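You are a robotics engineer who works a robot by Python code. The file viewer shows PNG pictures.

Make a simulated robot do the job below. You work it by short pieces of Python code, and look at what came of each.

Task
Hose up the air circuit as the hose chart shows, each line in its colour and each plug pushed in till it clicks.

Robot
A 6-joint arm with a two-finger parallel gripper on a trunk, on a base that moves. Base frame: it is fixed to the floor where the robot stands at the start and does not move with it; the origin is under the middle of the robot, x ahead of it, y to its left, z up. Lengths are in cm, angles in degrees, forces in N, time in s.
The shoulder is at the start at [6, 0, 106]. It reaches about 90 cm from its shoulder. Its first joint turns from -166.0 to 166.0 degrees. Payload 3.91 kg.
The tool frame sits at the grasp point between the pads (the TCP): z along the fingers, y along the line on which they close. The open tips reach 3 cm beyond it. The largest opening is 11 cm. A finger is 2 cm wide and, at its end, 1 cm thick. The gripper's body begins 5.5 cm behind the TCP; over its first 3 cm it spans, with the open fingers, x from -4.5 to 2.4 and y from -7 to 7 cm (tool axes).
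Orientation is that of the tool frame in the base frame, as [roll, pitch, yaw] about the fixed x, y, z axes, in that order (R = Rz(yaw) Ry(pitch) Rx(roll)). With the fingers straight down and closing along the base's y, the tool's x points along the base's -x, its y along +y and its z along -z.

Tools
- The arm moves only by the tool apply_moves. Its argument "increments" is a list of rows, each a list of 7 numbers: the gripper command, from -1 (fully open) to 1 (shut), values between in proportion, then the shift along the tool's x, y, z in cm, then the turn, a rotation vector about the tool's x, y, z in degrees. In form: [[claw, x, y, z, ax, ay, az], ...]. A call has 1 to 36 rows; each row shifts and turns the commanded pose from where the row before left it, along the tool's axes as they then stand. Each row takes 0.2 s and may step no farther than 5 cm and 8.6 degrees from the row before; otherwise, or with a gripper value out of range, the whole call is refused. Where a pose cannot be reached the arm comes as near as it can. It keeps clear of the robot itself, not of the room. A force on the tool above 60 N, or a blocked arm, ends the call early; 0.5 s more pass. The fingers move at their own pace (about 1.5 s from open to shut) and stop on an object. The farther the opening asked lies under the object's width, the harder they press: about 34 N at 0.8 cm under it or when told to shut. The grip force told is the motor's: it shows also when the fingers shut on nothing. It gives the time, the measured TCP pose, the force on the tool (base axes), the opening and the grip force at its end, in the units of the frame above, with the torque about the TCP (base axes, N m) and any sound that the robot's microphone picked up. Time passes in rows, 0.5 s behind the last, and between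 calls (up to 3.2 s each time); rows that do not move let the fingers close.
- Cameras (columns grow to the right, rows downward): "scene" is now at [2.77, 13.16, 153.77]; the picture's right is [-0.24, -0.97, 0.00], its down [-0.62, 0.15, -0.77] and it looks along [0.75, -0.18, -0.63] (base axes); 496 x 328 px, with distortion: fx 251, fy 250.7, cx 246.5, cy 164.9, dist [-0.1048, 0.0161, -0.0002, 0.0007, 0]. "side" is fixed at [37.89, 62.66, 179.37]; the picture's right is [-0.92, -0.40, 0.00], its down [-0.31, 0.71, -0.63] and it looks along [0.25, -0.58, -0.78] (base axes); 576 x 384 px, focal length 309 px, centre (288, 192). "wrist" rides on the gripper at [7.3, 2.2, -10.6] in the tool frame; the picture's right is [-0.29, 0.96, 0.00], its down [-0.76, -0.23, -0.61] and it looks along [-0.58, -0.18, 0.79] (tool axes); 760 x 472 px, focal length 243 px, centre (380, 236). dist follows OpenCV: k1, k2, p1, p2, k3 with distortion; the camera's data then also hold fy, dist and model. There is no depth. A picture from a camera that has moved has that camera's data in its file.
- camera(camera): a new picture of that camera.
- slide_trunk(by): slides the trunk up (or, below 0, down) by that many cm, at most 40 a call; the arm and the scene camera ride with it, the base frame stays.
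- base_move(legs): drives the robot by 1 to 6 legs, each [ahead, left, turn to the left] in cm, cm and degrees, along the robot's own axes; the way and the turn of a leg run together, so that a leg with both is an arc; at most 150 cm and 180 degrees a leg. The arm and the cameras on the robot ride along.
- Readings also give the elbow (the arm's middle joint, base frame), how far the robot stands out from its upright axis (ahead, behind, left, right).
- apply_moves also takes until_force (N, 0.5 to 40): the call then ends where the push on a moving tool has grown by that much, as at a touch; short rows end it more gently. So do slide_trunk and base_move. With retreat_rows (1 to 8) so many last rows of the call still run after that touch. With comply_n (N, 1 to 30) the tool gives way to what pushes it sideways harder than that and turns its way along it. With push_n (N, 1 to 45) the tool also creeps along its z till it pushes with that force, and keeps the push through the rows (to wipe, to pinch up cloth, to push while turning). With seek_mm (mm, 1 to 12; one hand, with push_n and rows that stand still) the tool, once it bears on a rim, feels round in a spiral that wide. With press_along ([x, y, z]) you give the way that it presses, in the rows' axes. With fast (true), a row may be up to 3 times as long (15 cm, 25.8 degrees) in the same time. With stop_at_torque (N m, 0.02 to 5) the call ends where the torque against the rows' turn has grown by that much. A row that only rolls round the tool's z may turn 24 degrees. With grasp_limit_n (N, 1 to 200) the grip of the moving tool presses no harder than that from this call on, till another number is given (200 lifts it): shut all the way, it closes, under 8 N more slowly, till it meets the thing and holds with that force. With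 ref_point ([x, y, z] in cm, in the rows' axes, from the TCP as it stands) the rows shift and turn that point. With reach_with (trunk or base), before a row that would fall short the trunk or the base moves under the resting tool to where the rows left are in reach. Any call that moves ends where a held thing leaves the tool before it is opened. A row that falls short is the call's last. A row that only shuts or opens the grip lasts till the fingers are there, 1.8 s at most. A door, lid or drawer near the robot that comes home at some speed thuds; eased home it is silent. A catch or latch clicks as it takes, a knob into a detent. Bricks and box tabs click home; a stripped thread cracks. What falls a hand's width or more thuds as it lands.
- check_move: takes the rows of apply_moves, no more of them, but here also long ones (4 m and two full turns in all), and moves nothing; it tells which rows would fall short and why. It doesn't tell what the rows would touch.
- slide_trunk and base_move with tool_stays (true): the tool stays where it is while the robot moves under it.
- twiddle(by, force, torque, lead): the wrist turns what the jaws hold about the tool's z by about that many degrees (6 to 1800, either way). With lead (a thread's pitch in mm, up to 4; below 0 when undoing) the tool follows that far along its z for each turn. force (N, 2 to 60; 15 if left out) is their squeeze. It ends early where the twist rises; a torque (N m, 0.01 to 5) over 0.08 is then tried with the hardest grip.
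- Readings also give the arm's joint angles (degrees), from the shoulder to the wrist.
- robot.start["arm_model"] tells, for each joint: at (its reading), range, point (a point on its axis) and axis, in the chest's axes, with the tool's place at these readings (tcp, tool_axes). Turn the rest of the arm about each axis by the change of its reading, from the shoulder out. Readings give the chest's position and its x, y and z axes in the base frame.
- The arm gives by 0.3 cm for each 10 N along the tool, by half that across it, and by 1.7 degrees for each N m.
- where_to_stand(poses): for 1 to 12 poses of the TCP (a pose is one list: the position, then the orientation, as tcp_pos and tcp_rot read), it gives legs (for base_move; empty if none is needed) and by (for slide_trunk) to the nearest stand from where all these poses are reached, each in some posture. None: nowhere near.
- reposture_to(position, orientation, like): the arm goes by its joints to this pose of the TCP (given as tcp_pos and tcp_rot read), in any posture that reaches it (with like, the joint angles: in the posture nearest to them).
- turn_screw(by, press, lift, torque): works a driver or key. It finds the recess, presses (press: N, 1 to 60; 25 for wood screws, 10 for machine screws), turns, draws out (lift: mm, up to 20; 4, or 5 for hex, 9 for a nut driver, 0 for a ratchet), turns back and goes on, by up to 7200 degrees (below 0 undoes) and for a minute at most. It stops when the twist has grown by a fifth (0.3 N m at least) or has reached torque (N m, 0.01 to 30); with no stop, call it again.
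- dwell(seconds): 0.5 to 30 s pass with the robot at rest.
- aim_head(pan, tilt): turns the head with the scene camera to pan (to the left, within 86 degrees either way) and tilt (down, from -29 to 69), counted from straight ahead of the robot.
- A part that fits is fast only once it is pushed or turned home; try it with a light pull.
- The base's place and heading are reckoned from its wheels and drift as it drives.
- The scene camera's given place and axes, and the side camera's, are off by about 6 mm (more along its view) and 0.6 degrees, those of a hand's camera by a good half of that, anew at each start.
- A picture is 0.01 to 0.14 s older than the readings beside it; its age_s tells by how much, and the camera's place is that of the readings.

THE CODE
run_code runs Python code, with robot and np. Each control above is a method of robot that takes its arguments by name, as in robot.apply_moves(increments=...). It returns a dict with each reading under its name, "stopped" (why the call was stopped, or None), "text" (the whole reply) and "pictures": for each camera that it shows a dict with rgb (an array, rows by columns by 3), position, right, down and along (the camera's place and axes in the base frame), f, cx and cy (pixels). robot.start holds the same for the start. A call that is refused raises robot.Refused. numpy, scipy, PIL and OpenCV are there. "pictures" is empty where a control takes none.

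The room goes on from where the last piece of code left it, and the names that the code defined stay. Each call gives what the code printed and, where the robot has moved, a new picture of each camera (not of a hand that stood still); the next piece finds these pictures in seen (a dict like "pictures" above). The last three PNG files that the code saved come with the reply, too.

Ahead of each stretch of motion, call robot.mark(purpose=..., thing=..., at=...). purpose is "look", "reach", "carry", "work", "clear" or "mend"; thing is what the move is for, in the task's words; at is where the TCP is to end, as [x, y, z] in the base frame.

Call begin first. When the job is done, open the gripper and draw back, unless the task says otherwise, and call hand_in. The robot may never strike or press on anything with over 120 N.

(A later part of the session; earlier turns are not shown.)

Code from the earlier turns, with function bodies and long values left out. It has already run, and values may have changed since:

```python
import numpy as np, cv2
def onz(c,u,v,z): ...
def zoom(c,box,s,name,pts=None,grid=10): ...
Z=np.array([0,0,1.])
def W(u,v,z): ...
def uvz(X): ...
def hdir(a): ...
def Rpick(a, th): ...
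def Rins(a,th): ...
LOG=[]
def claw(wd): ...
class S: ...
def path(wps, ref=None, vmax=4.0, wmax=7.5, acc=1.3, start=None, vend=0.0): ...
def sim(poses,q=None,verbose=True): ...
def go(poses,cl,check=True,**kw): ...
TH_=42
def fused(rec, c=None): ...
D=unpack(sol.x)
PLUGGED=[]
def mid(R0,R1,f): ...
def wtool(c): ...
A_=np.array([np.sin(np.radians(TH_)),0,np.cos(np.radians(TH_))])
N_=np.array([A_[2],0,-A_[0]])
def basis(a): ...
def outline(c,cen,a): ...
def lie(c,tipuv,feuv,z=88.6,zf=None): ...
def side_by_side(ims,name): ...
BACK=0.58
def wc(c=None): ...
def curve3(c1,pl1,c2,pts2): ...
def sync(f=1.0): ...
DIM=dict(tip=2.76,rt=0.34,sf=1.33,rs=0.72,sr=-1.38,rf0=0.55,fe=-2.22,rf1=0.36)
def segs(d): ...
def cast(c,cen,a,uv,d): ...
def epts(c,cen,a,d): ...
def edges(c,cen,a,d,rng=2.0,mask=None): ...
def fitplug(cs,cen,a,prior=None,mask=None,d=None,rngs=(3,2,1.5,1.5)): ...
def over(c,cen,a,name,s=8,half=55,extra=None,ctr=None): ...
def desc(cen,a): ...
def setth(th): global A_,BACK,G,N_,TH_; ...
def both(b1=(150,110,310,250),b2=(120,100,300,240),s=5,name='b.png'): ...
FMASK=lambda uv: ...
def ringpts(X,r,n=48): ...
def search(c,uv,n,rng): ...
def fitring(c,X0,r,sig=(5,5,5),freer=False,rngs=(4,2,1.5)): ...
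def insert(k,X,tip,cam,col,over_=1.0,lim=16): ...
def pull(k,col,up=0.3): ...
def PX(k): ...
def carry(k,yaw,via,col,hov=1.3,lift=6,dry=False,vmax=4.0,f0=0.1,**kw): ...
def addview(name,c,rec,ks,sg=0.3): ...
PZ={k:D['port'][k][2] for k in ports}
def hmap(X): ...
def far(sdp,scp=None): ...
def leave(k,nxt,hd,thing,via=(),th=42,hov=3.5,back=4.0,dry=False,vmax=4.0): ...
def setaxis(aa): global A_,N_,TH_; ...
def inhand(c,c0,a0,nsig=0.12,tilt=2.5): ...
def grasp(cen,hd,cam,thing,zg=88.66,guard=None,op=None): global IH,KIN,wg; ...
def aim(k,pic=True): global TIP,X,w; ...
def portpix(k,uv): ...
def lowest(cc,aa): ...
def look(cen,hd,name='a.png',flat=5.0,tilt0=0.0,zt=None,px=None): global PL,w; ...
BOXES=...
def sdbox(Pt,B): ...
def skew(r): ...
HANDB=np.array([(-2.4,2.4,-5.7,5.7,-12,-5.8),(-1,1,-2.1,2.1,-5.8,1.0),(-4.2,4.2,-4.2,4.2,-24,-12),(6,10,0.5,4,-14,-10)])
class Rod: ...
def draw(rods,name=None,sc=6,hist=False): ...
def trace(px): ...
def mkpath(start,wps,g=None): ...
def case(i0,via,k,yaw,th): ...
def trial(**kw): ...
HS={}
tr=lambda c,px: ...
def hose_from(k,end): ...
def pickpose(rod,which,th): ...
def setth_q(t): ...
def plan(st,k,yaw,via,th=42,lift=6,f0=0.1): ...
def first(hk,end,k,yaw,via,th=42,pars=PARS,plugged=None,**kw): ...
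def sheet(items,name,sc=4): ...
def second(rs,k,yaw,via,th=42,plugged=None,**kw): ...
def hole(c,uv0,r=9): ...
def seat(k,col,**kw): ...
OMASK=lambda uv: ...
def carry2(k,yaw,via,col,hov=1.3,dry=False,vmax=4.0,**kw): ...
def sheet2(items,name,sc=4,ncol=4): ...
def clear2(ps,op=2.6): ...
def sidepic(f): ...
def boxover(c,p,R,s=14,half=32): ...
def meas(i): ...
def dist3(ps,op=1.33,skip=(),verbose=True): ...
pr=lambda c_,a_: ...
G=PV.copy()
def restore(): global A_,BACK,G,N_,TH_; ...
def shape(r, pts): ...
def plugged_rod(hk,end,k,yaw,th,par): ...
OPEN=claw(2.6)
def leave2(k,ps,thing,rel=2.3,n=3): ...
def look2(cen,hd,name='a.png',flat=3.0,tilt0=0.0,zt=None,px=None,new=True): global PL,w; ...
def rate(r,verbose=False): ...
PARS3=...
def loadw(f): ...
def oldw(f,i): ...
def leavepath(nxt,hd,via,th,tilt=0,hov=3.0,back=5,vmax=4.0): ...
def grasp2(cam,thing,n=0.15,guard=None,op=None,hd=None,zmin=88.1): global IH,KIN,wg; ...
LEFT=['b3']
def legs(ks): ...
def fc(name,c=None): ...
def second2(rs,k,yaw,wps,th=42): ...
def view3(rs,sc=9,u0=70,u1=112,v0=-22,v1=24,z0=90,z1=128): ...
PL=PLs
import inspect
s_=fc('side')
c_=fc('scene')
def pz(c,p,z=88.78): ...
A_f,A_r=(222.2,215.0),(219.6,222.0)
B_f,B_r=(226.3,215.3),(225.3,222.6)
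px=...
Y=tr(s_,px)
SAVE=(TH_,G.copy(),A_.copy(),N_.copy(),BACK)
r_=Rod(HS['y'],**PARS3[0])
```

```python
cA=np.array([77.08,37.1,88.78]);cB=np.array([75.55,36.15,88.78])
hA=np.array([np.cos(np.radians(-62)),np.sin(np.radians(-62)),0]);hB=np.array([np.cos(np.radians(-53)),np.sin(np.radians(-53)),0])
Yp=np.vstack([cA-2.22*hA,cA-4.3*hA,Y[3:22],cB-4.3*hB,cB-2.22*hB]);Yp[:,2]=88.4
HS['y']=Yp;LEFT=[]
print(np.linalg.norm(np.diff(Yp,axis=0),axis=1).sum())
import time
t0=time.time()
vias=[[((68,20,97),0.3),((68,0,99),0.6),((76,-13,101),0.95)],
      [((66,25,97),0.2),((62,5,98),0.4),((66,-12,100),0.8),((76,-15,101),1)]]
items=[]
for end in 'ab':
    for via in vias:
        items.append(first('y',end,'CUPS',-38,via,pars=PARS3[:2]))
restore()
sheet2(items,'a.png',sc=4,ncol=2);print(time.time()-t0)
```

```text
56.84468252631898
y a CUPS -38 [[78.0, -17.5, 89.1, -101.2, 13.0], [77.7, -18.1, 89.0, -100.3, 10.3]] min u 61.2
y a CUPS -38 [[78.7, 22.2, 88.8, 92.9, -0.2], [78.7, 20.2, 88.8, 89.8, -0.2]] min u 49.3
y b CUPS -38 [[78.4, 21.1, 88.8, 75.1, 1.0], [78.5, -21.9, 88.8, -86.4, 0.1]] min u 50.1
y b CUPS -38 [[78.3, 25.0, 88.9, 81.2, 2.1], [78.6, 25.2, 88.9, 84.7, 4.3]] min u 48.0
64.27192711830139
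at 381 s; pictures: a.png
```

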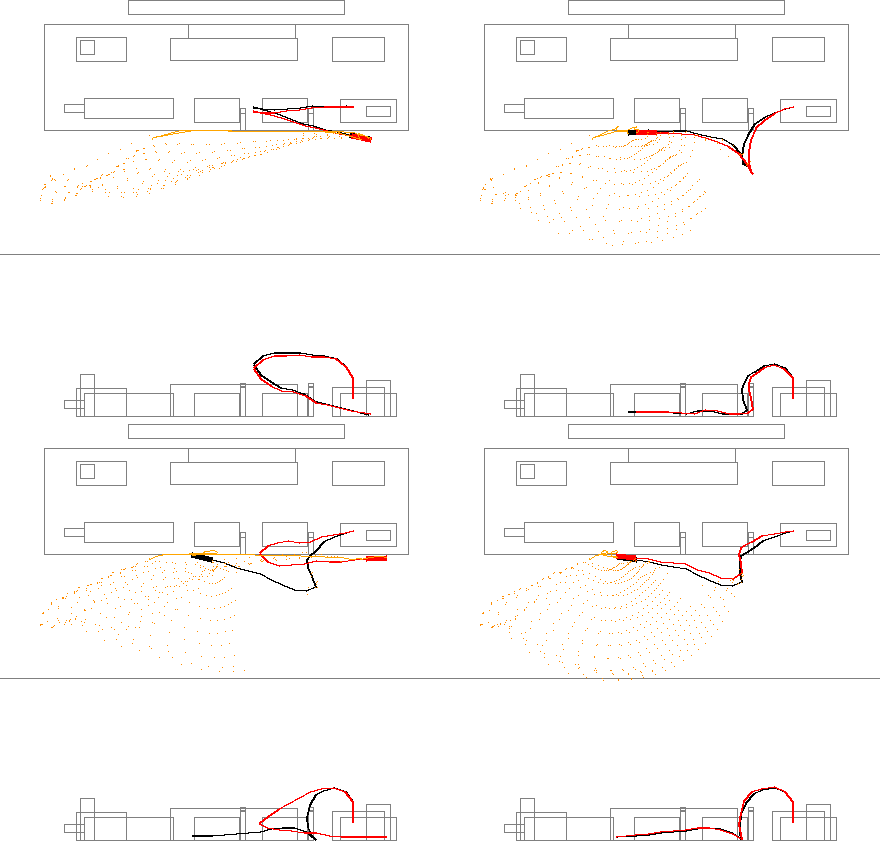

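```python
import os;print(os.cpu_count());print(HANDB)
print(uvz(Rpick(-60,42)[:,1]),uvz(Rpick(-218,132)[:,2]),uvz(Rins(-38,42)[:,2]))
def fsim(shape,wps,k='CUPS',yaw=-38,pars=PARS3[:1],th=42,vmax=4.0):
    out=[]
    for par in pars:
        r=Rod(shape,**par);r.extra=legs(PLUGGED);st=pickpose(r,0,th)
        Ri=Rins(yaw,th)
        w_=[(W(*p),Rpick(h,th+t)) for p,h,t in wps]+[(PX(k)+Z*4.6,Ri),(PX(k)+Z*1.95,Ri)]
        ps=[st]+path(w_,start=st,vmax=vmax);r.follow(ps);r.pose=ps[-1];out.append(r)
    print(len(ps),[r.free().tolist() for r in out],'min u',round(min(h[:,0].min() for r in out for h in r.hist),1))
    return out
t0=time.time()
opts=[
 [((70,32,89.1),-75,0),((64,22,89.3),-90,0),((63,5,91),-95,5),((65,-6,96),-130,35),((76,-13,101),-200,82)],
 [((69,33,89.1),-75,0),((62,25,89.3),-95,0),((60,5,91),-95,5),((62,-12,94),-110,20),((70,-17,100),-160,60),((78,-16,101),-205,85)],
 [((70,32,89.1),-75,0),((64,22,89.3),-90,0),((64,0,92),-90,5),((66,-16,94),-95,10),((74,-18,101),-160,60),((80,-16,101),-205,85)],
 [((70,30,94),-80,0),((64,18,96),-100,0),((64,0,96),-100,5),((66,-12,97),-120,20),((74,-16,101),-170,65),((80,-16,101),-205,85)],
]
items=[fsim(HS['y'],o) for o in opts]
restore();sheet2(items,'a.png',sc=5,ncol=2);print(time.time()-t0)
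```

```text
2
[[ -2.4   2.4  -5.7   5.7 -12.   -5.8]
 [ -1.    1.   -2.1   2.1  -5.8   1. ]
 [ -4.2   4.2  -4.2   4.2 -24.  -12. ]
 [  6.   10.    0.5   4.  -14.  -10. ]]
[-0.8660254 -0.5        0.       ] [ 0.52728211 -0.41195794 -0.74314483] [ 0.52728211 -0.41195794 -0.74314483]
34 [[78.7, 22.7, 88.8, 92.9, -0.2]] min u 51.0
37 [[78.7, 19.9, 88.8, 92.8, -0.3]] min u 51.0
39 [[78.7, 19.2, 88.8, 92.6, -0.3]] min u 51.0
36 [[78.7, 20.8, 88.8, 92.8, -0.2]] min u 51.1
35.9670934677124
at 381 s; pictures: a.png
```

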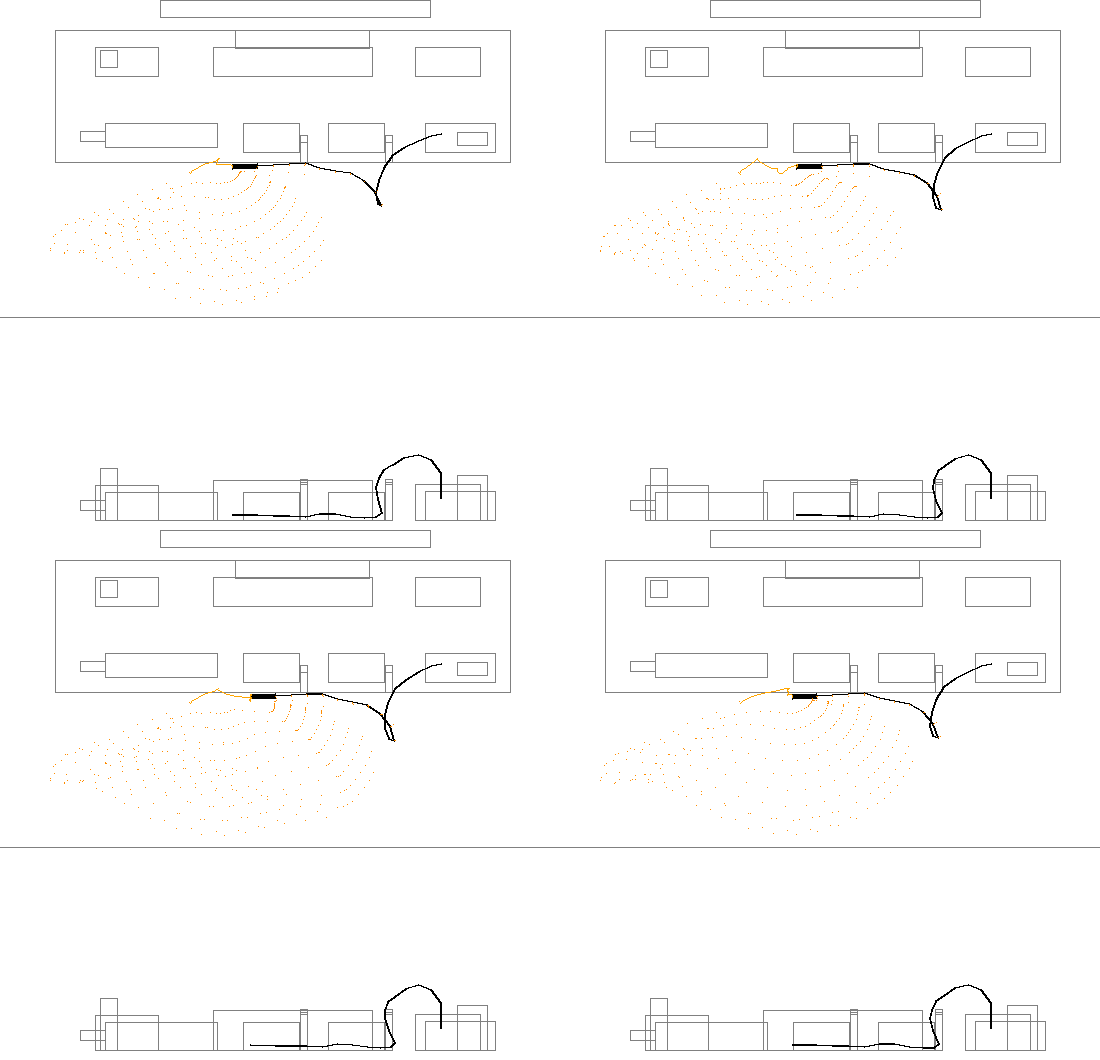

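```python
def rotpart(P,i0,ang,piv=None):
    P=P.copy();piv=P[i0].copy() if piv is None else piv
    a=np.radians(ang);Rm=np.array([[np.cos(a),-np.sin(a)],[np.sin(a),np.cos(a)]])
    P[i0:,:2]=(P[i0:,:2]-piv[:2])@Rm.T+piv[:2];return P
print(HS['y'].round(1)[10:14])
Y1=rotpart(HS['y'],12,-17);Y2=rotpart(HS['y'],0,-24,piv=np.array([64,60,0]))
print(Y1[-1],Y2[0],Y2[-1])
t0=time.time()
oA=[((72,25,93),-80,0),((68,5,95),-95,10),((68,-8,98),-130,40),((77,-14,101),-200,82)]
oB=[((72,25,96),-85,10),((70,5,99),-130,45),((76,-12,101),-200,82)]
oC=[((63,20,91),-90,0),((63,2,93),-95,5),((66,-8,97),-130,40),((77,-14,101),-200,82)]
oD=[((64,20,95),-100,10),((66,2,99),-140,45),((76,-12,101),-200,82)]
items=[fsim(Y1,oA),fsim(Y1,oB),fsim(Y2,oC),fsim(Y2,oD)]
restore();sheet2(items,'a.png',sc=5,ncol=2);print(time.time()-t0)
```

```text
[[64.  61.8 88.4]
 [62.5 62.1 88.4]
 [61.5 61.7 88.4]
 [61.  60.2 88.4]]
[66.70320899 35.24210062 88.4       ] [66.48004609 35.97428592 88.4       ] [64.35138976 35.67723415 88.4       ]
33 [[55.8, 6.6, 88.8, 163.1, -0.1]] min u 48.4
30 [[56.6, 5.1, 88.8, 169.1, 0.0]] min u 50.5
33 [[59.0, -5.3, 88.9, -168.7, 4.2]] min u 53.9
28 [[61.5, -3.0, 88.8, -134.1, -0.4]] min u 49.9
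32.08132791519165
at 381 s; pictures: a.png
```

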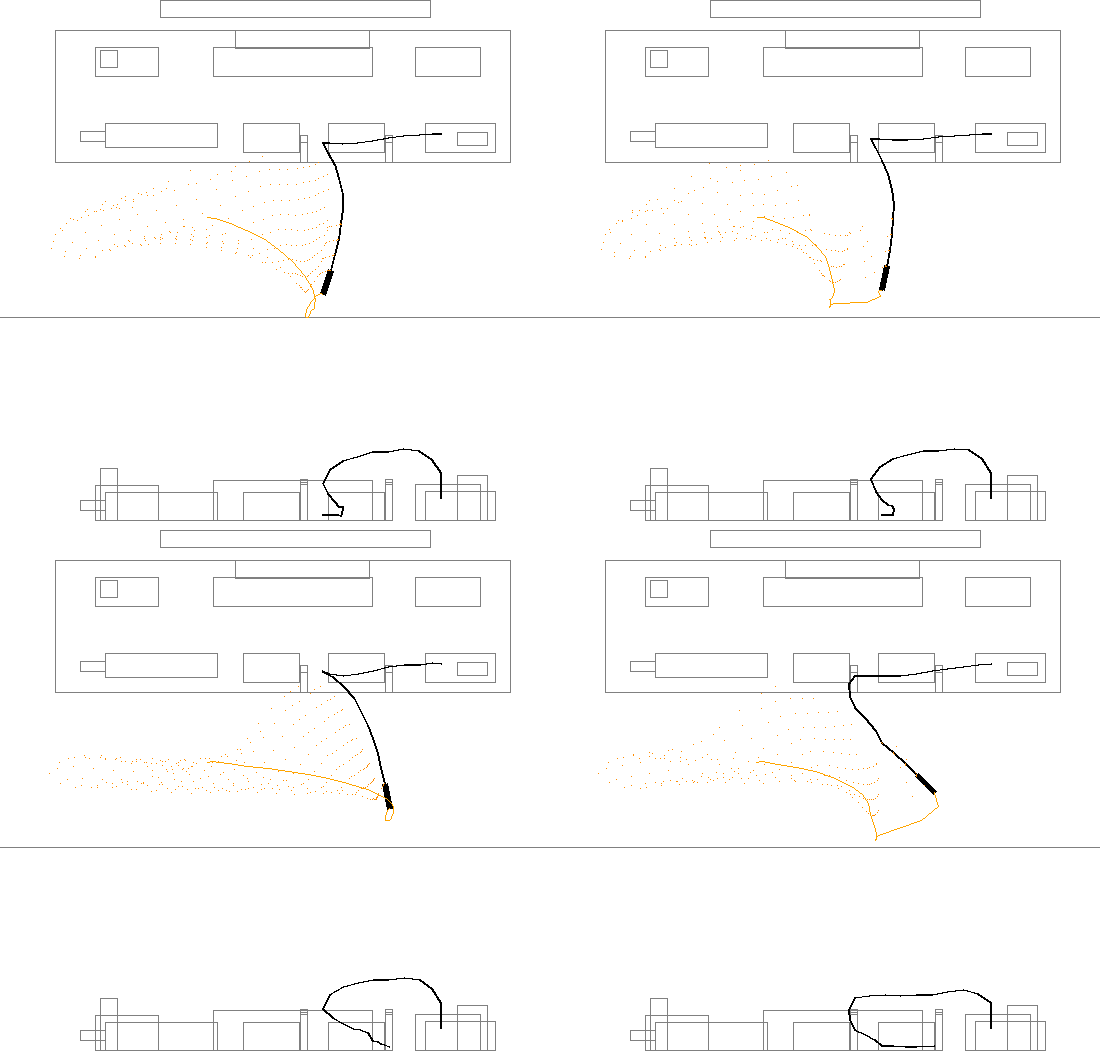

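```python
restore()
hd=-61
lat=np.cross(hdir(hd),Z)   # tool +y at pick: toward the robot / plug B
nx=W(*cA)-4.2*hdir(hd)-0.55*lat
SAVE7=SAVE
ps=leavepath(nx,hd,[(W(88,-0.5,110),0.02),(W(75,8,112),0.25),(W(69,28,103),0.75),(W(72.5,41,96),1.0)],42,tilt=0,hov=3.0,back=5)
for p,R in ps: print(uvz(p+R@G).round(1),'cam',uvz(p+R@np.array([7.3,2.2,-10.6])).round(1))
```

```text
G [-0.62  0.    2.58] BACK 0.57
body/fingers/cam (dist,pose,box) [(6.11, 24, 2), (3.16, 24, 0), (8.78, 0, 26)]
sim n 27 ok True min [-49.   8.  50. -45.  41. -64.] max [ 18.  56.  84.  21.  94. -30.] step [5. 7. 6. 5. 3. 5.] end [-47.  56.  53. -45.  91. -64.]
every row is in reach
[99.8  0.3 98.7] cam [ 84.9   0.9 103.1]
[9.840e+01 1.000e-01 1.003e+02] cam [ 83.5   0.8 104.6]
[ 9.610e+01 -1.000e-01  1.028e+02] cam [ 81.2   0.6 107.1]
[ 93.5  -0.3 105.7] cam [ 78.6   0.3 110.1]
[ 90.7  -0.4 108.5] cam [ 75.8   0.  112.9]
[ 87.1  -0.4 110.2] cam [ 72.3  -0.2 114.8]
[ 83.5   0.9 111. ] cam [ 68.8   0.6 116.1]
[ 80.2   2.9 111.5] cam [ 65.8   1.9 117.3]
[ 77.5   5.1 111.8] cam [ 63.6   3.4 118.4]
[ 75.5   7.2 112. ] cam [ 62.    5.1 119.4]
[ 74.3   9.3 111.9] cam [ 61.3   6.8 120.1]
[ 73.2  11.4 111.5] cam [ 60.9   8.6 120.6]
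[ 72.2  13.5 110.8] cam [ 60.6  10.5 120.7]
[ 71.3  15.6 109.9] cam [ 60.4  12.6 120.5]
[ 70.6  17.7 108.8] cam [ 60.4  14.9 120.2]
[ 70.   19.9 107.5] cam [ 60.5  17.3 119.6]
[ 69.5  22.2 106.2] cam [ 60.8  19.9 118.9]
[ 69.2  24.5 104.9] cam [ 61.3  22.7 118.1]
[ 69.   26.9 103.5] cam [ 61.9  25.7 117.3]
[ 69.1  29.5 102.4] cam [ 62.6  28.9 116.5]
[ 69.4  32.1 101.4] cam [ 63.6  32.3 115.8]
[ 69.9  34.8 100.4] cam [ 64.8  35.9 115. ]
[70.6 37.7 99.1] cam [ 66.1  39.6 113.8]
[71.9 40.5 97. ] cam [ 67.8  43.2 111.7]
[73.6 41.4 94.2] cam [ 69.5  44.2 108.9]
[74.8 41.5 92.5] cam [ 70.7  44.4 107.2]
[75.2 41.5 91.8] cam [ 71.1  44.4 106.5]
at 381 s; pictures: scene, wrist, side
```

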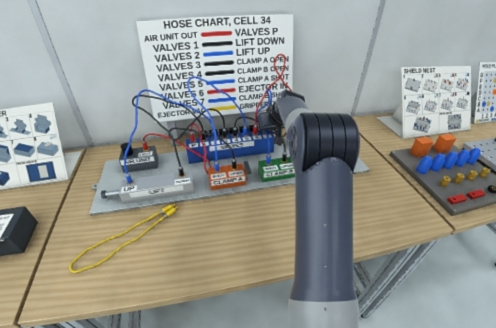

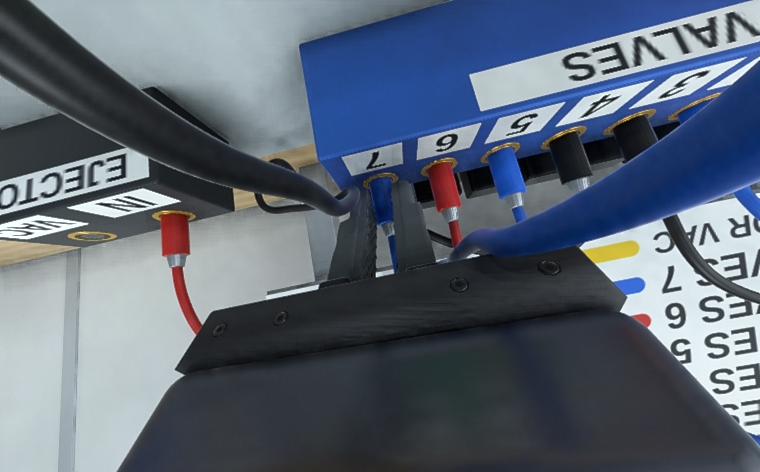

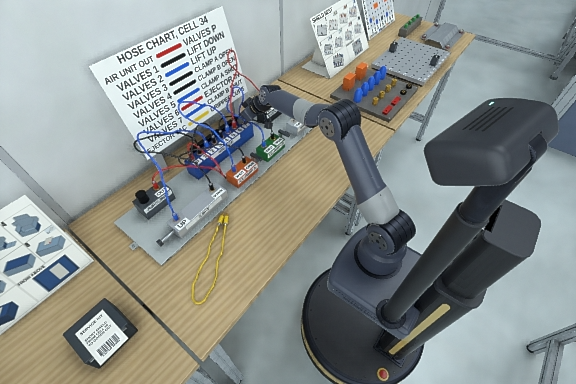

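```python
r=leave2('V7',ps,'yellow hose plug',rel=2.3)
w=wc();zoom(w,(300,100,470,270),5,'a.png');both()
```

```text
#138 t381.4 tcp(uvz) [ 9.822e+01 -6.000e-02  9.952e+01] err [ 0.01 -0.2  -0.07] [ 0.2  0.5 -0.1] F [-1.   1.1  2.7] T [-0.03  0.02  0.02] w 2.3 0.1 q [ 13.7  50.7  49.4  19.9  41.  -29.6] chestz 98.3 stop: None ["joints allow a turn about the tool's z of: [200.0, -140.0]", 'stops so far: 1, the hardest at 64 N']
sim n 27 ok True min [-49.   8.  49. -45.  41. -64.] max [ 18.  56.  84.  21.  94. -30.] step [5. 7. 6. 5. 3. 5.] end [-47.  56.  52. -45.  91. -64.]
#139 t387.2 tcp(uvz) [74.49 42.92 93.87] err [-0.03  0.07 -0.1 ] [-0.1  0.5 -0.1] F [-0.9 -0.4  0.5] T [-0.02  0.    0.01] w 2.62 0.0 q [-47.4  56.1  52.1 -44.5  91.3 -64.4] chestz 98.28 stop: None ["joints allow a turn about the tool's z of: [230.0, -100.0]", 'stops so far: 1, the hardest at 64 N']
at 387 s; pictures: scene, wrist, side, a.png, b.png
```

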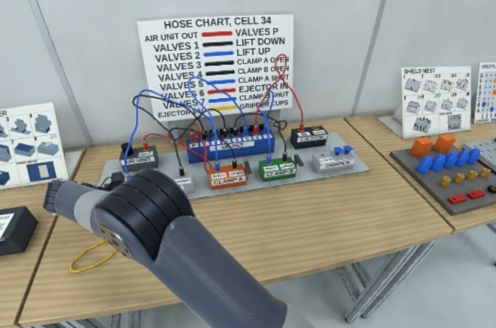

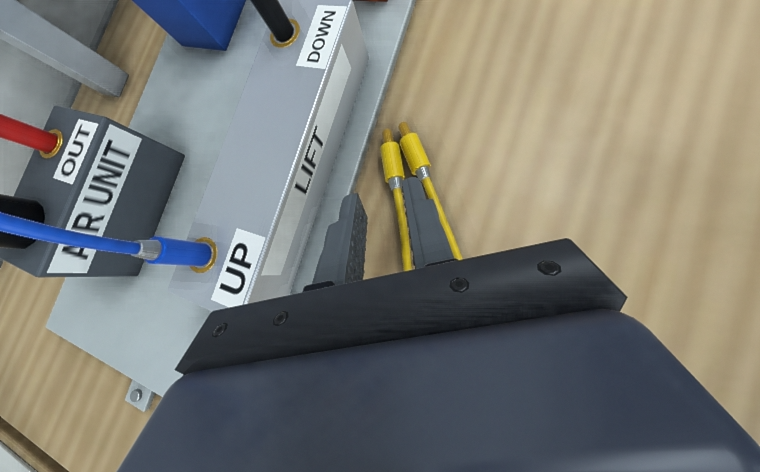

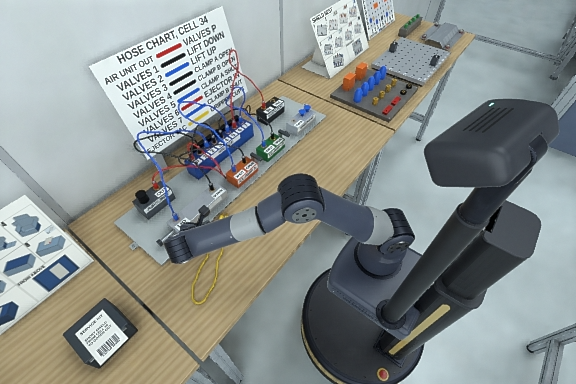

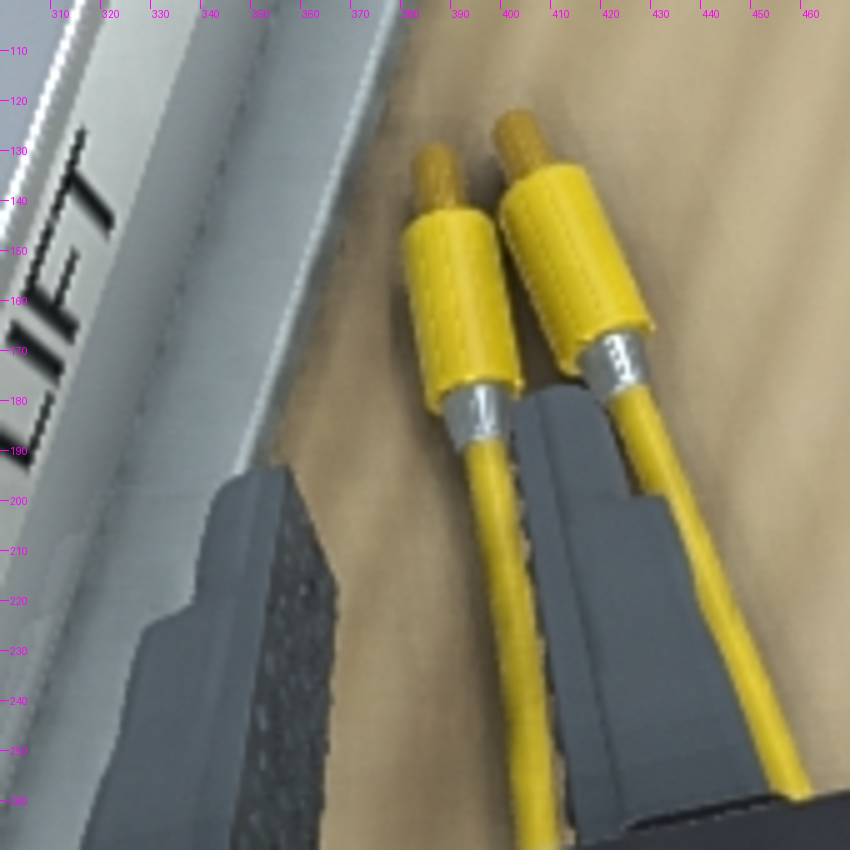

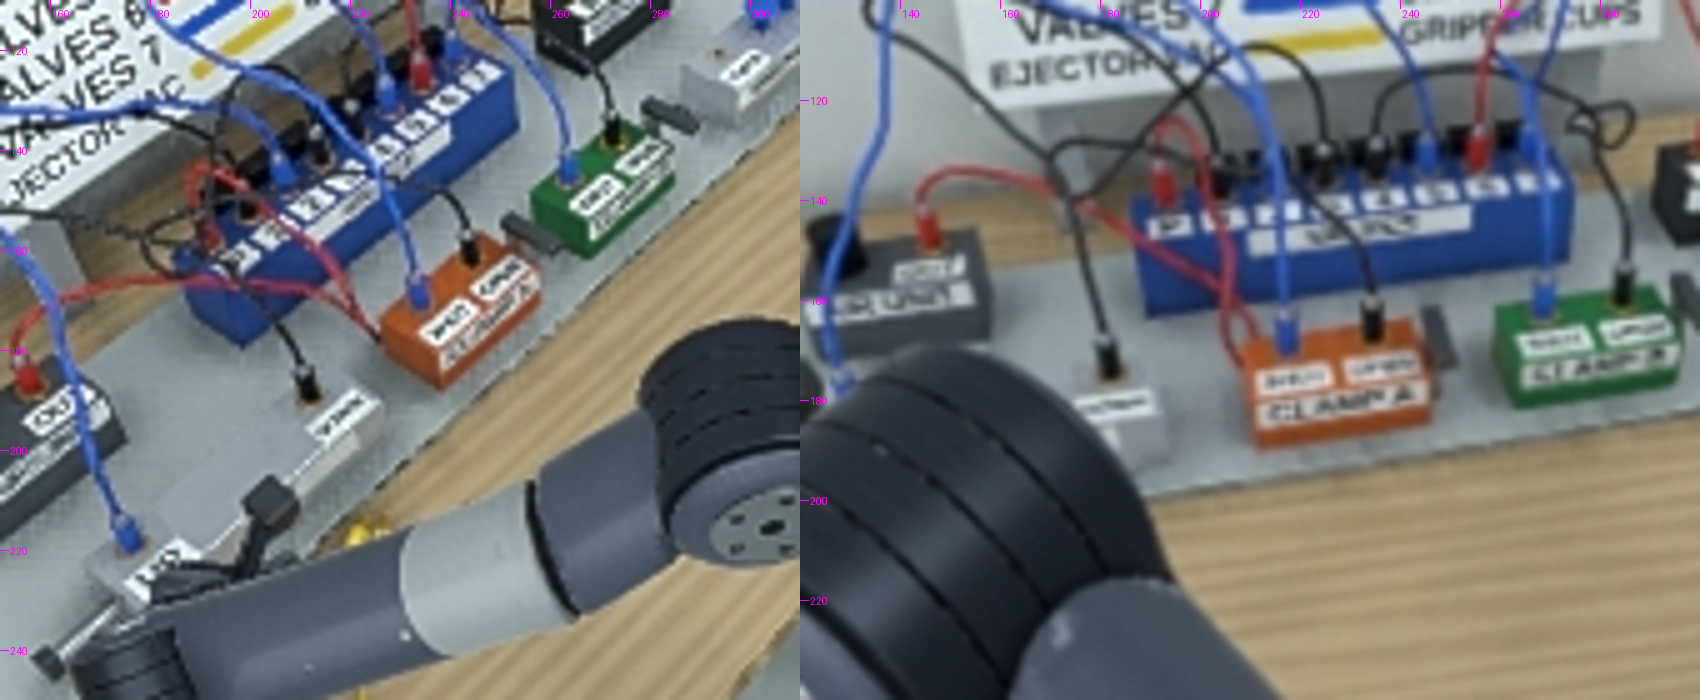

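```python
ca,ha=look2(W(*cA),-62,name='a.png',px=((387.0,128.6),(396.0,188.0)),new=False);PA=PL
cb,hb=look2(W(*cB),-53,name='b.png',px=((403.2,122.0),(424.3,178.5)),new=False);PB=PL
aA=hdir(ha);latA=np.cross(aA,Z)
def sl(X): return np.array([(X-PA[0])@aA,(X-PA[0])@latA,X[2]]).round(2)
print('B',sl(PB[0]),sl(PB[0]+1.33*PB[1]),sl(PB[0]-1.38*PB[1]))
for p,z in(((397.5,195),88.75),((400.5,215),88.65),((403.5,240),88.5),((406.5,265),88.4)): print('A hose',sl(onz(w,*p,z)))
for p,z in(((427,185),88.75),((437,205),88.65),((448,232),88.5),((458,256),88.4)): print('B hose',sl(onz(w,*p,z)))
pf,Rf=fused(LOG[-1],w['raw']);print('G',sl(pf+Rf@G))
for p in((350,190),(365,145),(379,103)): print('plate edge',uvz(onz(w,*p,88.75)).round(2),sl(onz(w,*p,88.75)))
```

```text
centre [76.69 37.22 88.83] heading -64.4 tilt(tip down) 1.4 rms 0.41 n 81
centre [75.2  36.17 88.81] heading -52.1 tilt(tip down) 0.7 rms 0.39 n 77
B [ 0.3   1.8  88.81] [ 1.6   1.51 88.79] [-1.05  2.09 88.83]
A hose [-2.63 -0.   88.75]
A hose [-4.180e+00 -3.000e-02  8.865e+01]
A hose [-6.06 -0.12 88.5 ]
A hose [-7.91 -0.2  88.4 ]
B hose [-2.33  2.28 88.75]
B hose [-3.95  2.72 88.65]
B hose [-6.04  3.13 88.5 ]
B hose [-7.84  3.5  88.4 ]
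G [-4.58 -0.6  91.76]
plate edge [79.37 40.08 88.75] [-1.42 -3.65 88.75]
plate edge [79.33 36.2  88.75] [ 2.05 -1.94 88.75]
plate edge [79.29 32.47 88.75] [ 5.4  -0.29 88.75]
at 387 s; pictures: a.png, b.png
```

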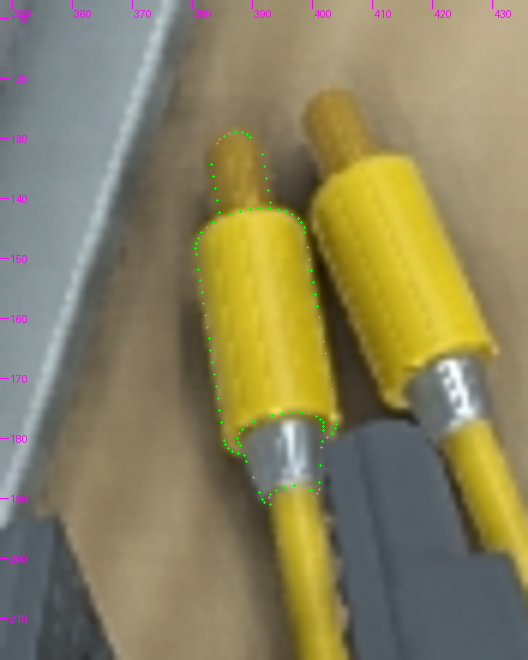

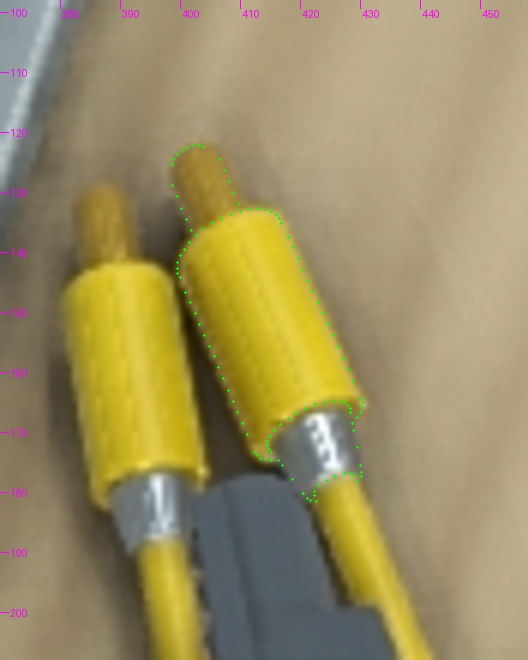

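```python
PL=PA
off=0.85*((S.p+S.R@G)-(pf+Rf@G))
Rg=Rpick(ha,TH_+1.0);Rg=mid(Rg,S.R@Rf.T@Rg,0.6)
def gp(s,l,z): 
    X=PA[0]+s*aA+l*latA;X=X.copy();X[2]=z;return X+off
zg=88.76
print('low corner',(gp(0,0,zg)-off+Rg@(np.array([-1,0,3.])-G))[2].round(2))
wp=[(-4.4,-0.56,91.3),(-4.1,-0.52,90.4),(-3.85,-0.5,89.55),(-3.65,-0.48,89.0),(-3.45,-0.35,zg+0.02),(-3.1,0.1,zg),(-2.7,0.55,zg),(-2.1,0.66,zg),(-1.4,0.45,zg),(-0.85,0.2,zg),(-0.57,0.08,zg)]
ops=[2.6,2.6,2.6,2.6,2.6,3.1,3.1,3.1,3.1,2.4,2.4]
R0=S.R.copy()
ps=[]
for i,q in enumerate(wp):
    R=mid(R0,Rg,min(1,(i+1)/3));ps.append((gp(*q)-R@G,R))
dist3(ps,3.1)
robot.mark(purpose="reach",thing="yellow hose plug (parting it from the other plug)",at=list(ps[-1][0]))
r=go(ps,[claw(o) for o in ops],until_force=7)
w=wc();zoom(w,(300,100,470,270),5,'a.png')
```

```text
low corner 88.2
body/fingers/cam (dist,pose,box) [(3.52, 10, 2), (0.14, 5, 0), (12.87, 10, 2)]
sim n 11 ok True min [-47.  56.  52. -44.  86. -64.] max [-43.  58.  58. -43.  91. -60.] step [1. 1. 2. 0. 1. 1.] end [-43.  56.  57. -44.  86. -61.]
#140 t390.4 tcp(uvz) [75.78 38.88 90.82] err [ 0.05 -0.08 -0.17] [-0.4  0.2 -0.4] F [ 0.7  0.2 -1.1] T [-0.01  0.01  0.  ] w 2.43 0.1 q [-43.4  56.4  57.1 -44.3  86.6 -60.8] chestz 98.27 stop: None ["joints allow a turn about the tool's z of: [230.0, -110.0]", 'stops so far: 1, the hardest at 64 N']
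at 390 s; pictures: scene, wrist, side, a.png
```

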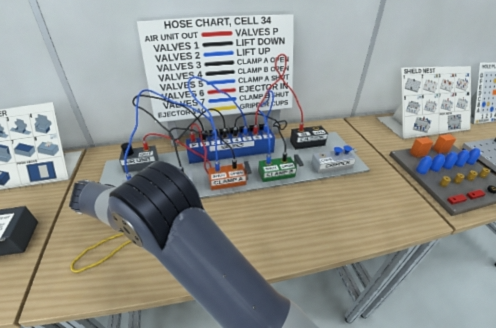

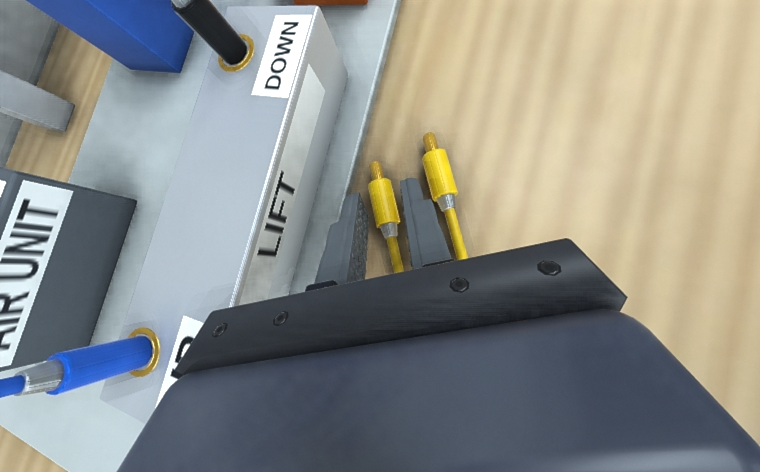

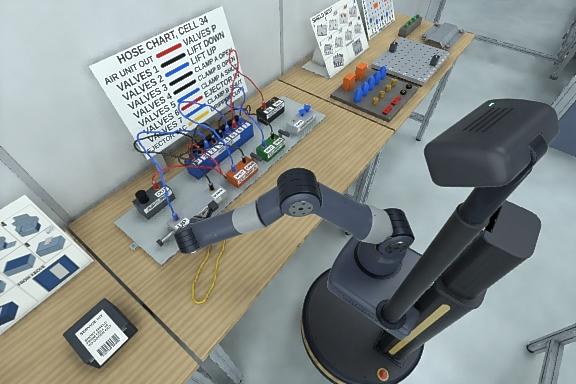

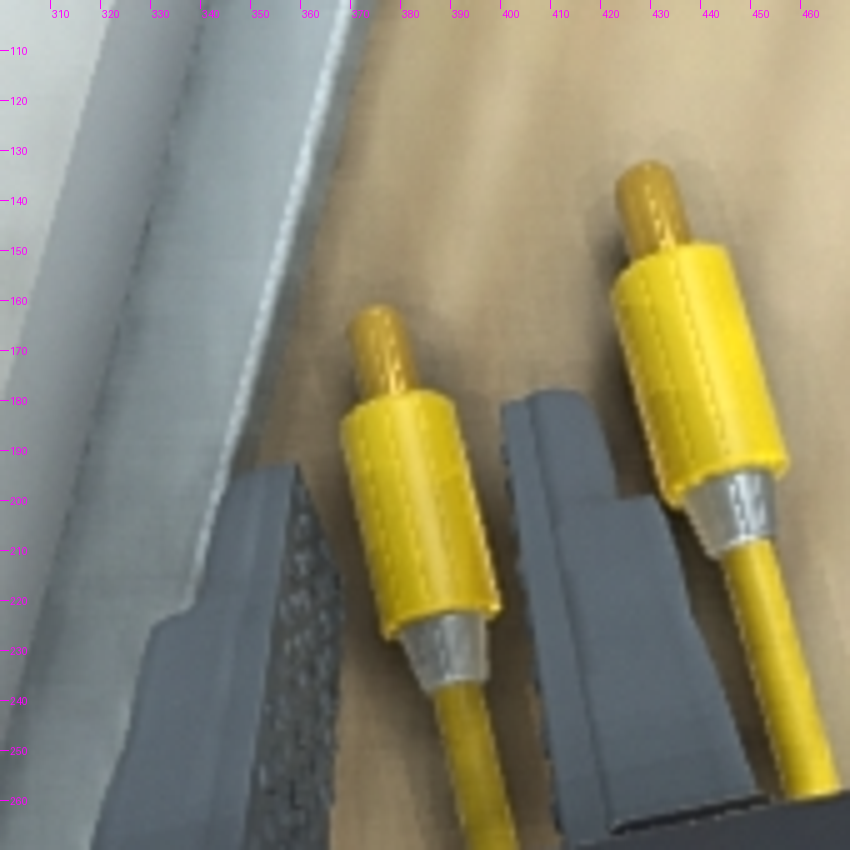

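```python
cb,hb=look2(PB[0]+2*latA,-62,name='b.png',px=((429,132.3),(448.8,209.5)),new=False);PB=PL
ca,ha=look2(PA[0],-64,name='a.png',px=((375.3,161.2),(391.8,236.5)),new=False);PA=PL
aA=hdir(ha);latA=np.cross(aA,Z)
pf,Rf=fused(LOG[-1],w['raw']);print('G',sl(pf+Rf@G),'B',sl(PB[0]), 'hand hd',np.degrees(np.arctan2(uvz(Rf@A_)[1],uvz(Rf@A_)[0])),np.degrees(np.arcsin((Rf@A_)[2])))
print('low',(pf+Rf@np.array([-1,0,3.]))[2])
```

```text
centre [73.79 34.79 88.8 ] heading -64.9 tilt(tip down) -0.3 rms 0.41 n 44
centre [76.73 37.12 88.86] heading -64.6 tilt(tip down) 1.5 rms 0.4 n 80
G [-5.000e-01  3.000e-02  8.863e+01] B [ 0.84  3.66 88.8 ] hand hd -64.64103747079466 -0.7932564736899899
low 88.06964475755007
at 390 s; pictures: b.png, a.png
```

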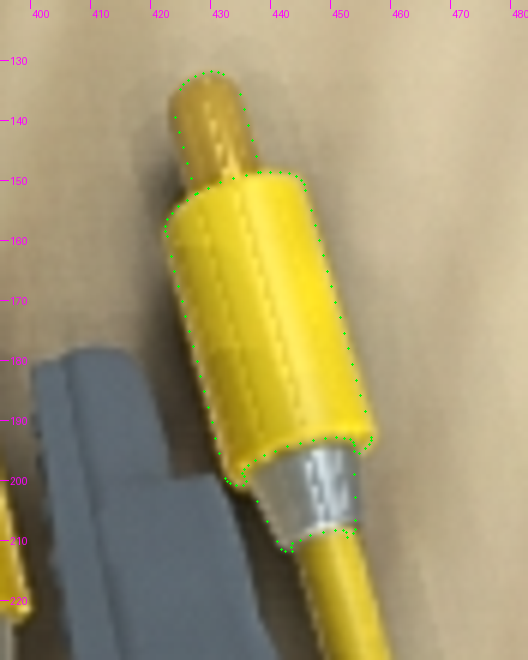

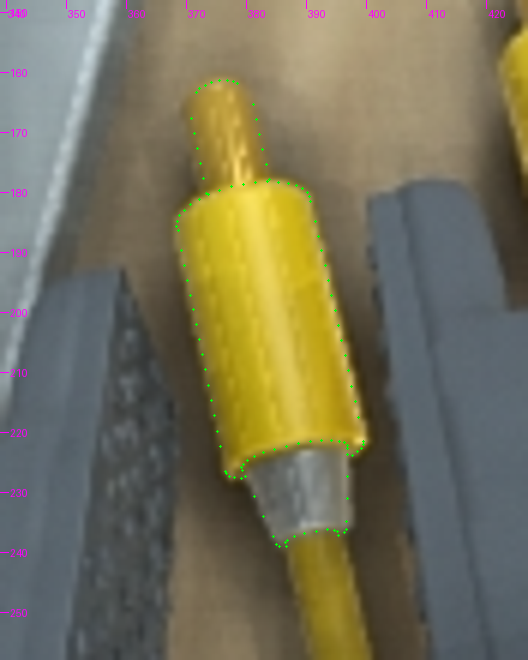

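```python
robot.mark(purpose="reach",thing="yellow hose plug",at=list(S.p))
r=go([(S.p+Z*0.05-0.04*aA,S.R)],1.0,check=False)
r=LOG[-1]['r']
if r['gripper_width']>1.5: r=go([(S.p,S.R)],1.0,check=False)
wg=wc();pf,Rf=fused(LOG[-1],wg['raw']);print('G',uvz(pf+Rf@G).round(2),r['gripper_width'])
c0=Rf.T@(PL[0]-pf);a0=Rf.T@PL[1];a0[1]=0;a0/=np.linalg.norm(a0);setaxis(a0);KIN=(c0,a0)
print('by kinematics: s %.2f n %.2f angle %.1f'%((c0-G)@A_,(c0-G)@N_,TH_))
IH=inhand(wg,c0,a0); setaxis(IH[1]+a0)
over(wtool(wg),IH[0],IH[1],'a.png',s=6,half=65,ctr=(380,178))
zoom(fc('side'),(180,200,260,310),9,'b.png')
```

```text
#141 t391.2 tcp(uvz) [75.75 39.02 90.9 ] err [ 0.04  0.02 -0.14] [ 0.1  0.2 -0.3] F [ 0.4  0.3 -0.3] T [ 0.02 -0.   -0.02] w 1.35 34.2 q [-43.4  56.   57.4 -44.1  86.3 -60.7] chestz 98.27 stop: None ["joints allow a turn about the tool's z of: [230.0, -110.0]", 'stops so far: 1, the hardest at 64 N']
G [76.37 37.66 88.7 ] 1.35
by kinematics: s 0.64 n 0.18 angle 41.6
in hand: centre s 0.50 n 0.23 | tip s 3.26 n 0.29 y 0.00 | angle 43.0 yaw 0.0 rms 0.39
at 391 s; pictures: scene, wrist, side, a.png, b.png
```

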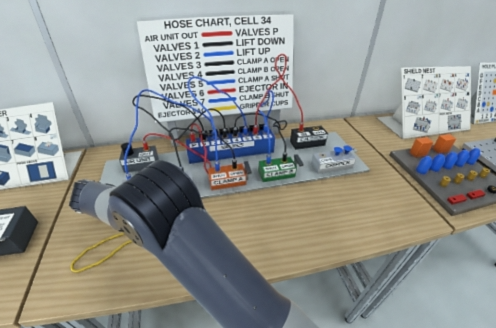

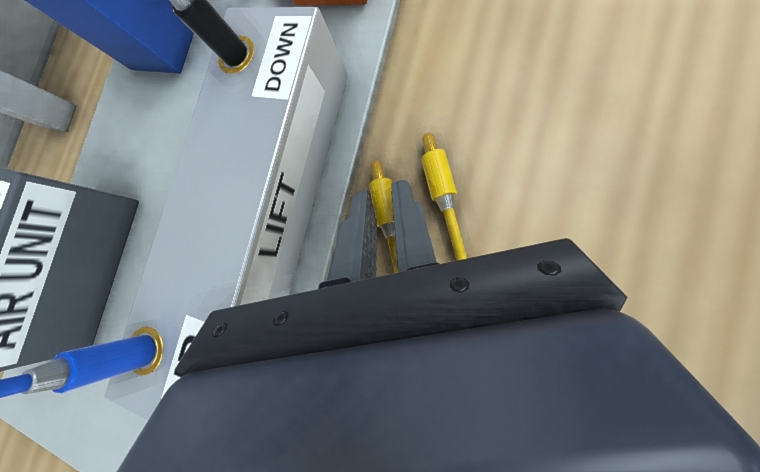

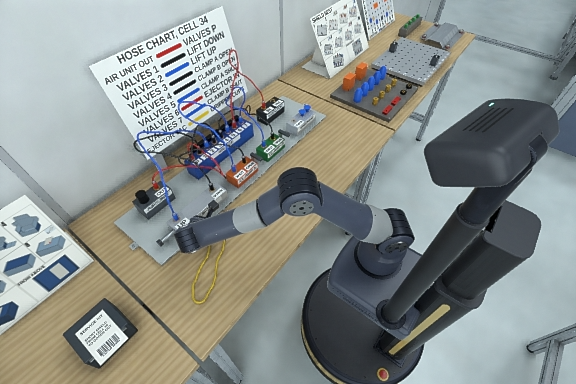

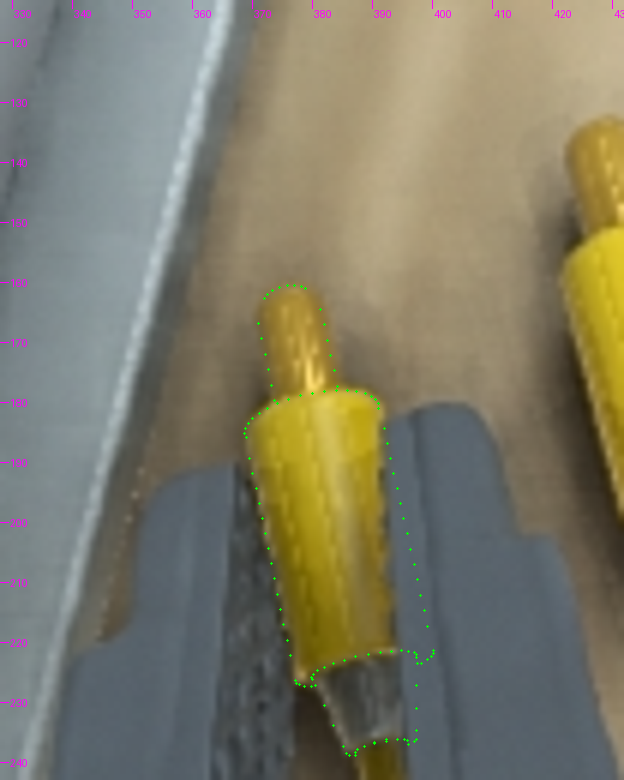

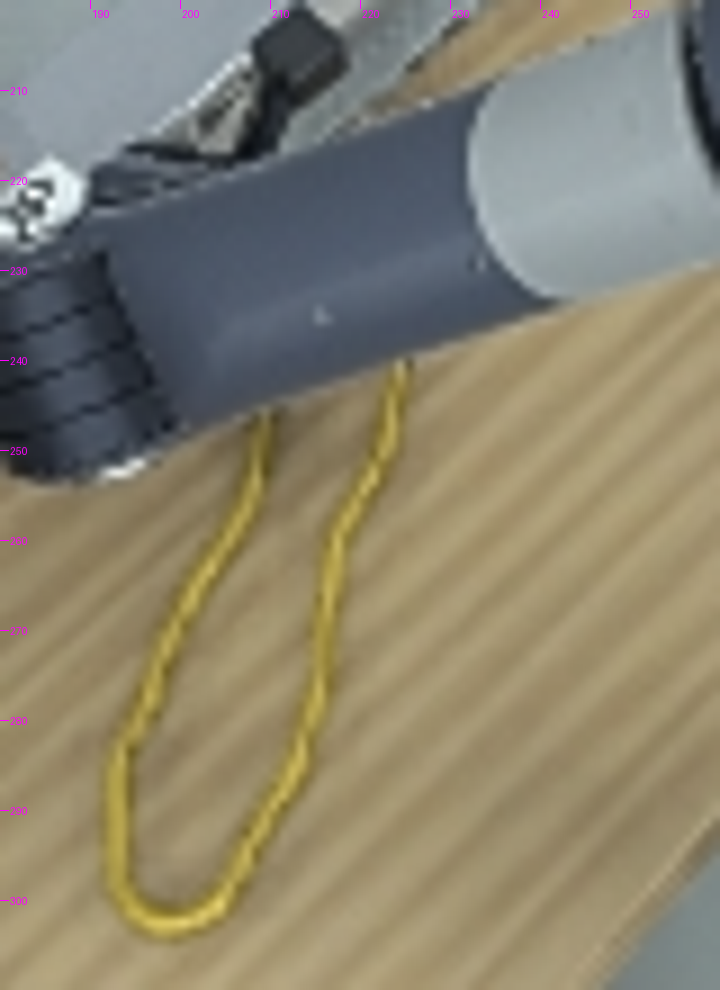

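```python
SAVE=(TH_,G.copy(),A_.copy(),N_.copy(),BACK)
s_=fc('side')
px=[(209.3,246),(208,254),(205,260),(200,267.5),(196.5,275),(193,283),(192.2,291),(192.8,298),(195.3,301.5),(199,302.5),(204,300),(208,293),(213,285.5),(215.5,276),(215.8,268),(217.5,259),(221.8,251.5),(224,241)]
Ym=tr(s_,px)
a_=uvz(PA[0]);ah=uvz(PA[1]);b_=uvz(PB[0]);bh=uvz(PB[1])
Yp=np.vstack([a_-2.22*ah,a_-4.3*ah,Y[3],Ym,b_-5*bh,b_-2.22*bh]);Yp[:,2]=88.4;HS['y']=Yp
print(Yp.round(1)[[0,1,2,3,-4,-3,-2,-1]],np.linalg.norm(np.diff(Yp,axis=0),axis=1).sum())
t0=time.time()
o1=[((74,30,92),-80,0),((70,12,94),-100,5),((68,-6,97),-125,30),((77,-14,101),-200,82)]
o2=[((75,28,92),-85,0),((73,10,94),-105,5),((72,-8,97),-130,35),((78,-15,101),-200,82)]
o3=[((75,30,96),-85,15),((72,10,99),-130,45),((76,-10,101),-195,80)]
Y3=rotpart(Yp,0,-14,piv=np.array([64,60,0]));print(Y3[0],Y3[-1])
o4=[((67,20,90),-90,0),((66,2,92),-95,5),((67,-10,96),-125,35),((77,-15,101),-200,82)]
items=[fsim(Yp,o1),fsim(Yp,o2),fsim(Yp,o3),fsim(Y3,o4)]
restore();sheet2(items,'a.png',sc=5,ncol=2);print(time.time()-t0)
```

```text
[[75.8 39.1 88.4]
 [74.9 41.  88.4]
 [73.9 43.9 88.4]
 [72.7 46.8 88.4]
 [68.  45.7 88.4]
 [70.1 42.5 88.4]
 [71.7 39.3 88.4]
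 [72.8 36.8 88.4]] 56.71999815923775
[70.38046385 36.89304312 88.4       ] [66.96989934 35.34707852 88.4       ]
32 [[76.8, -19.7, 89.1, -110.7, 15.8]] min u 61.4
32 [[66.3, -13.8, 89.1, -141.8, 13.6]] min u 61.5
29 [[64.4, -2.7, 88.8, -132.5, 0.2]] min u 61.3
34 [[59.6, -8.8, 89.0, -159.8, 7.9]] min u 54.5
27.46602749824524
at 391 s; pictures: a.png
```

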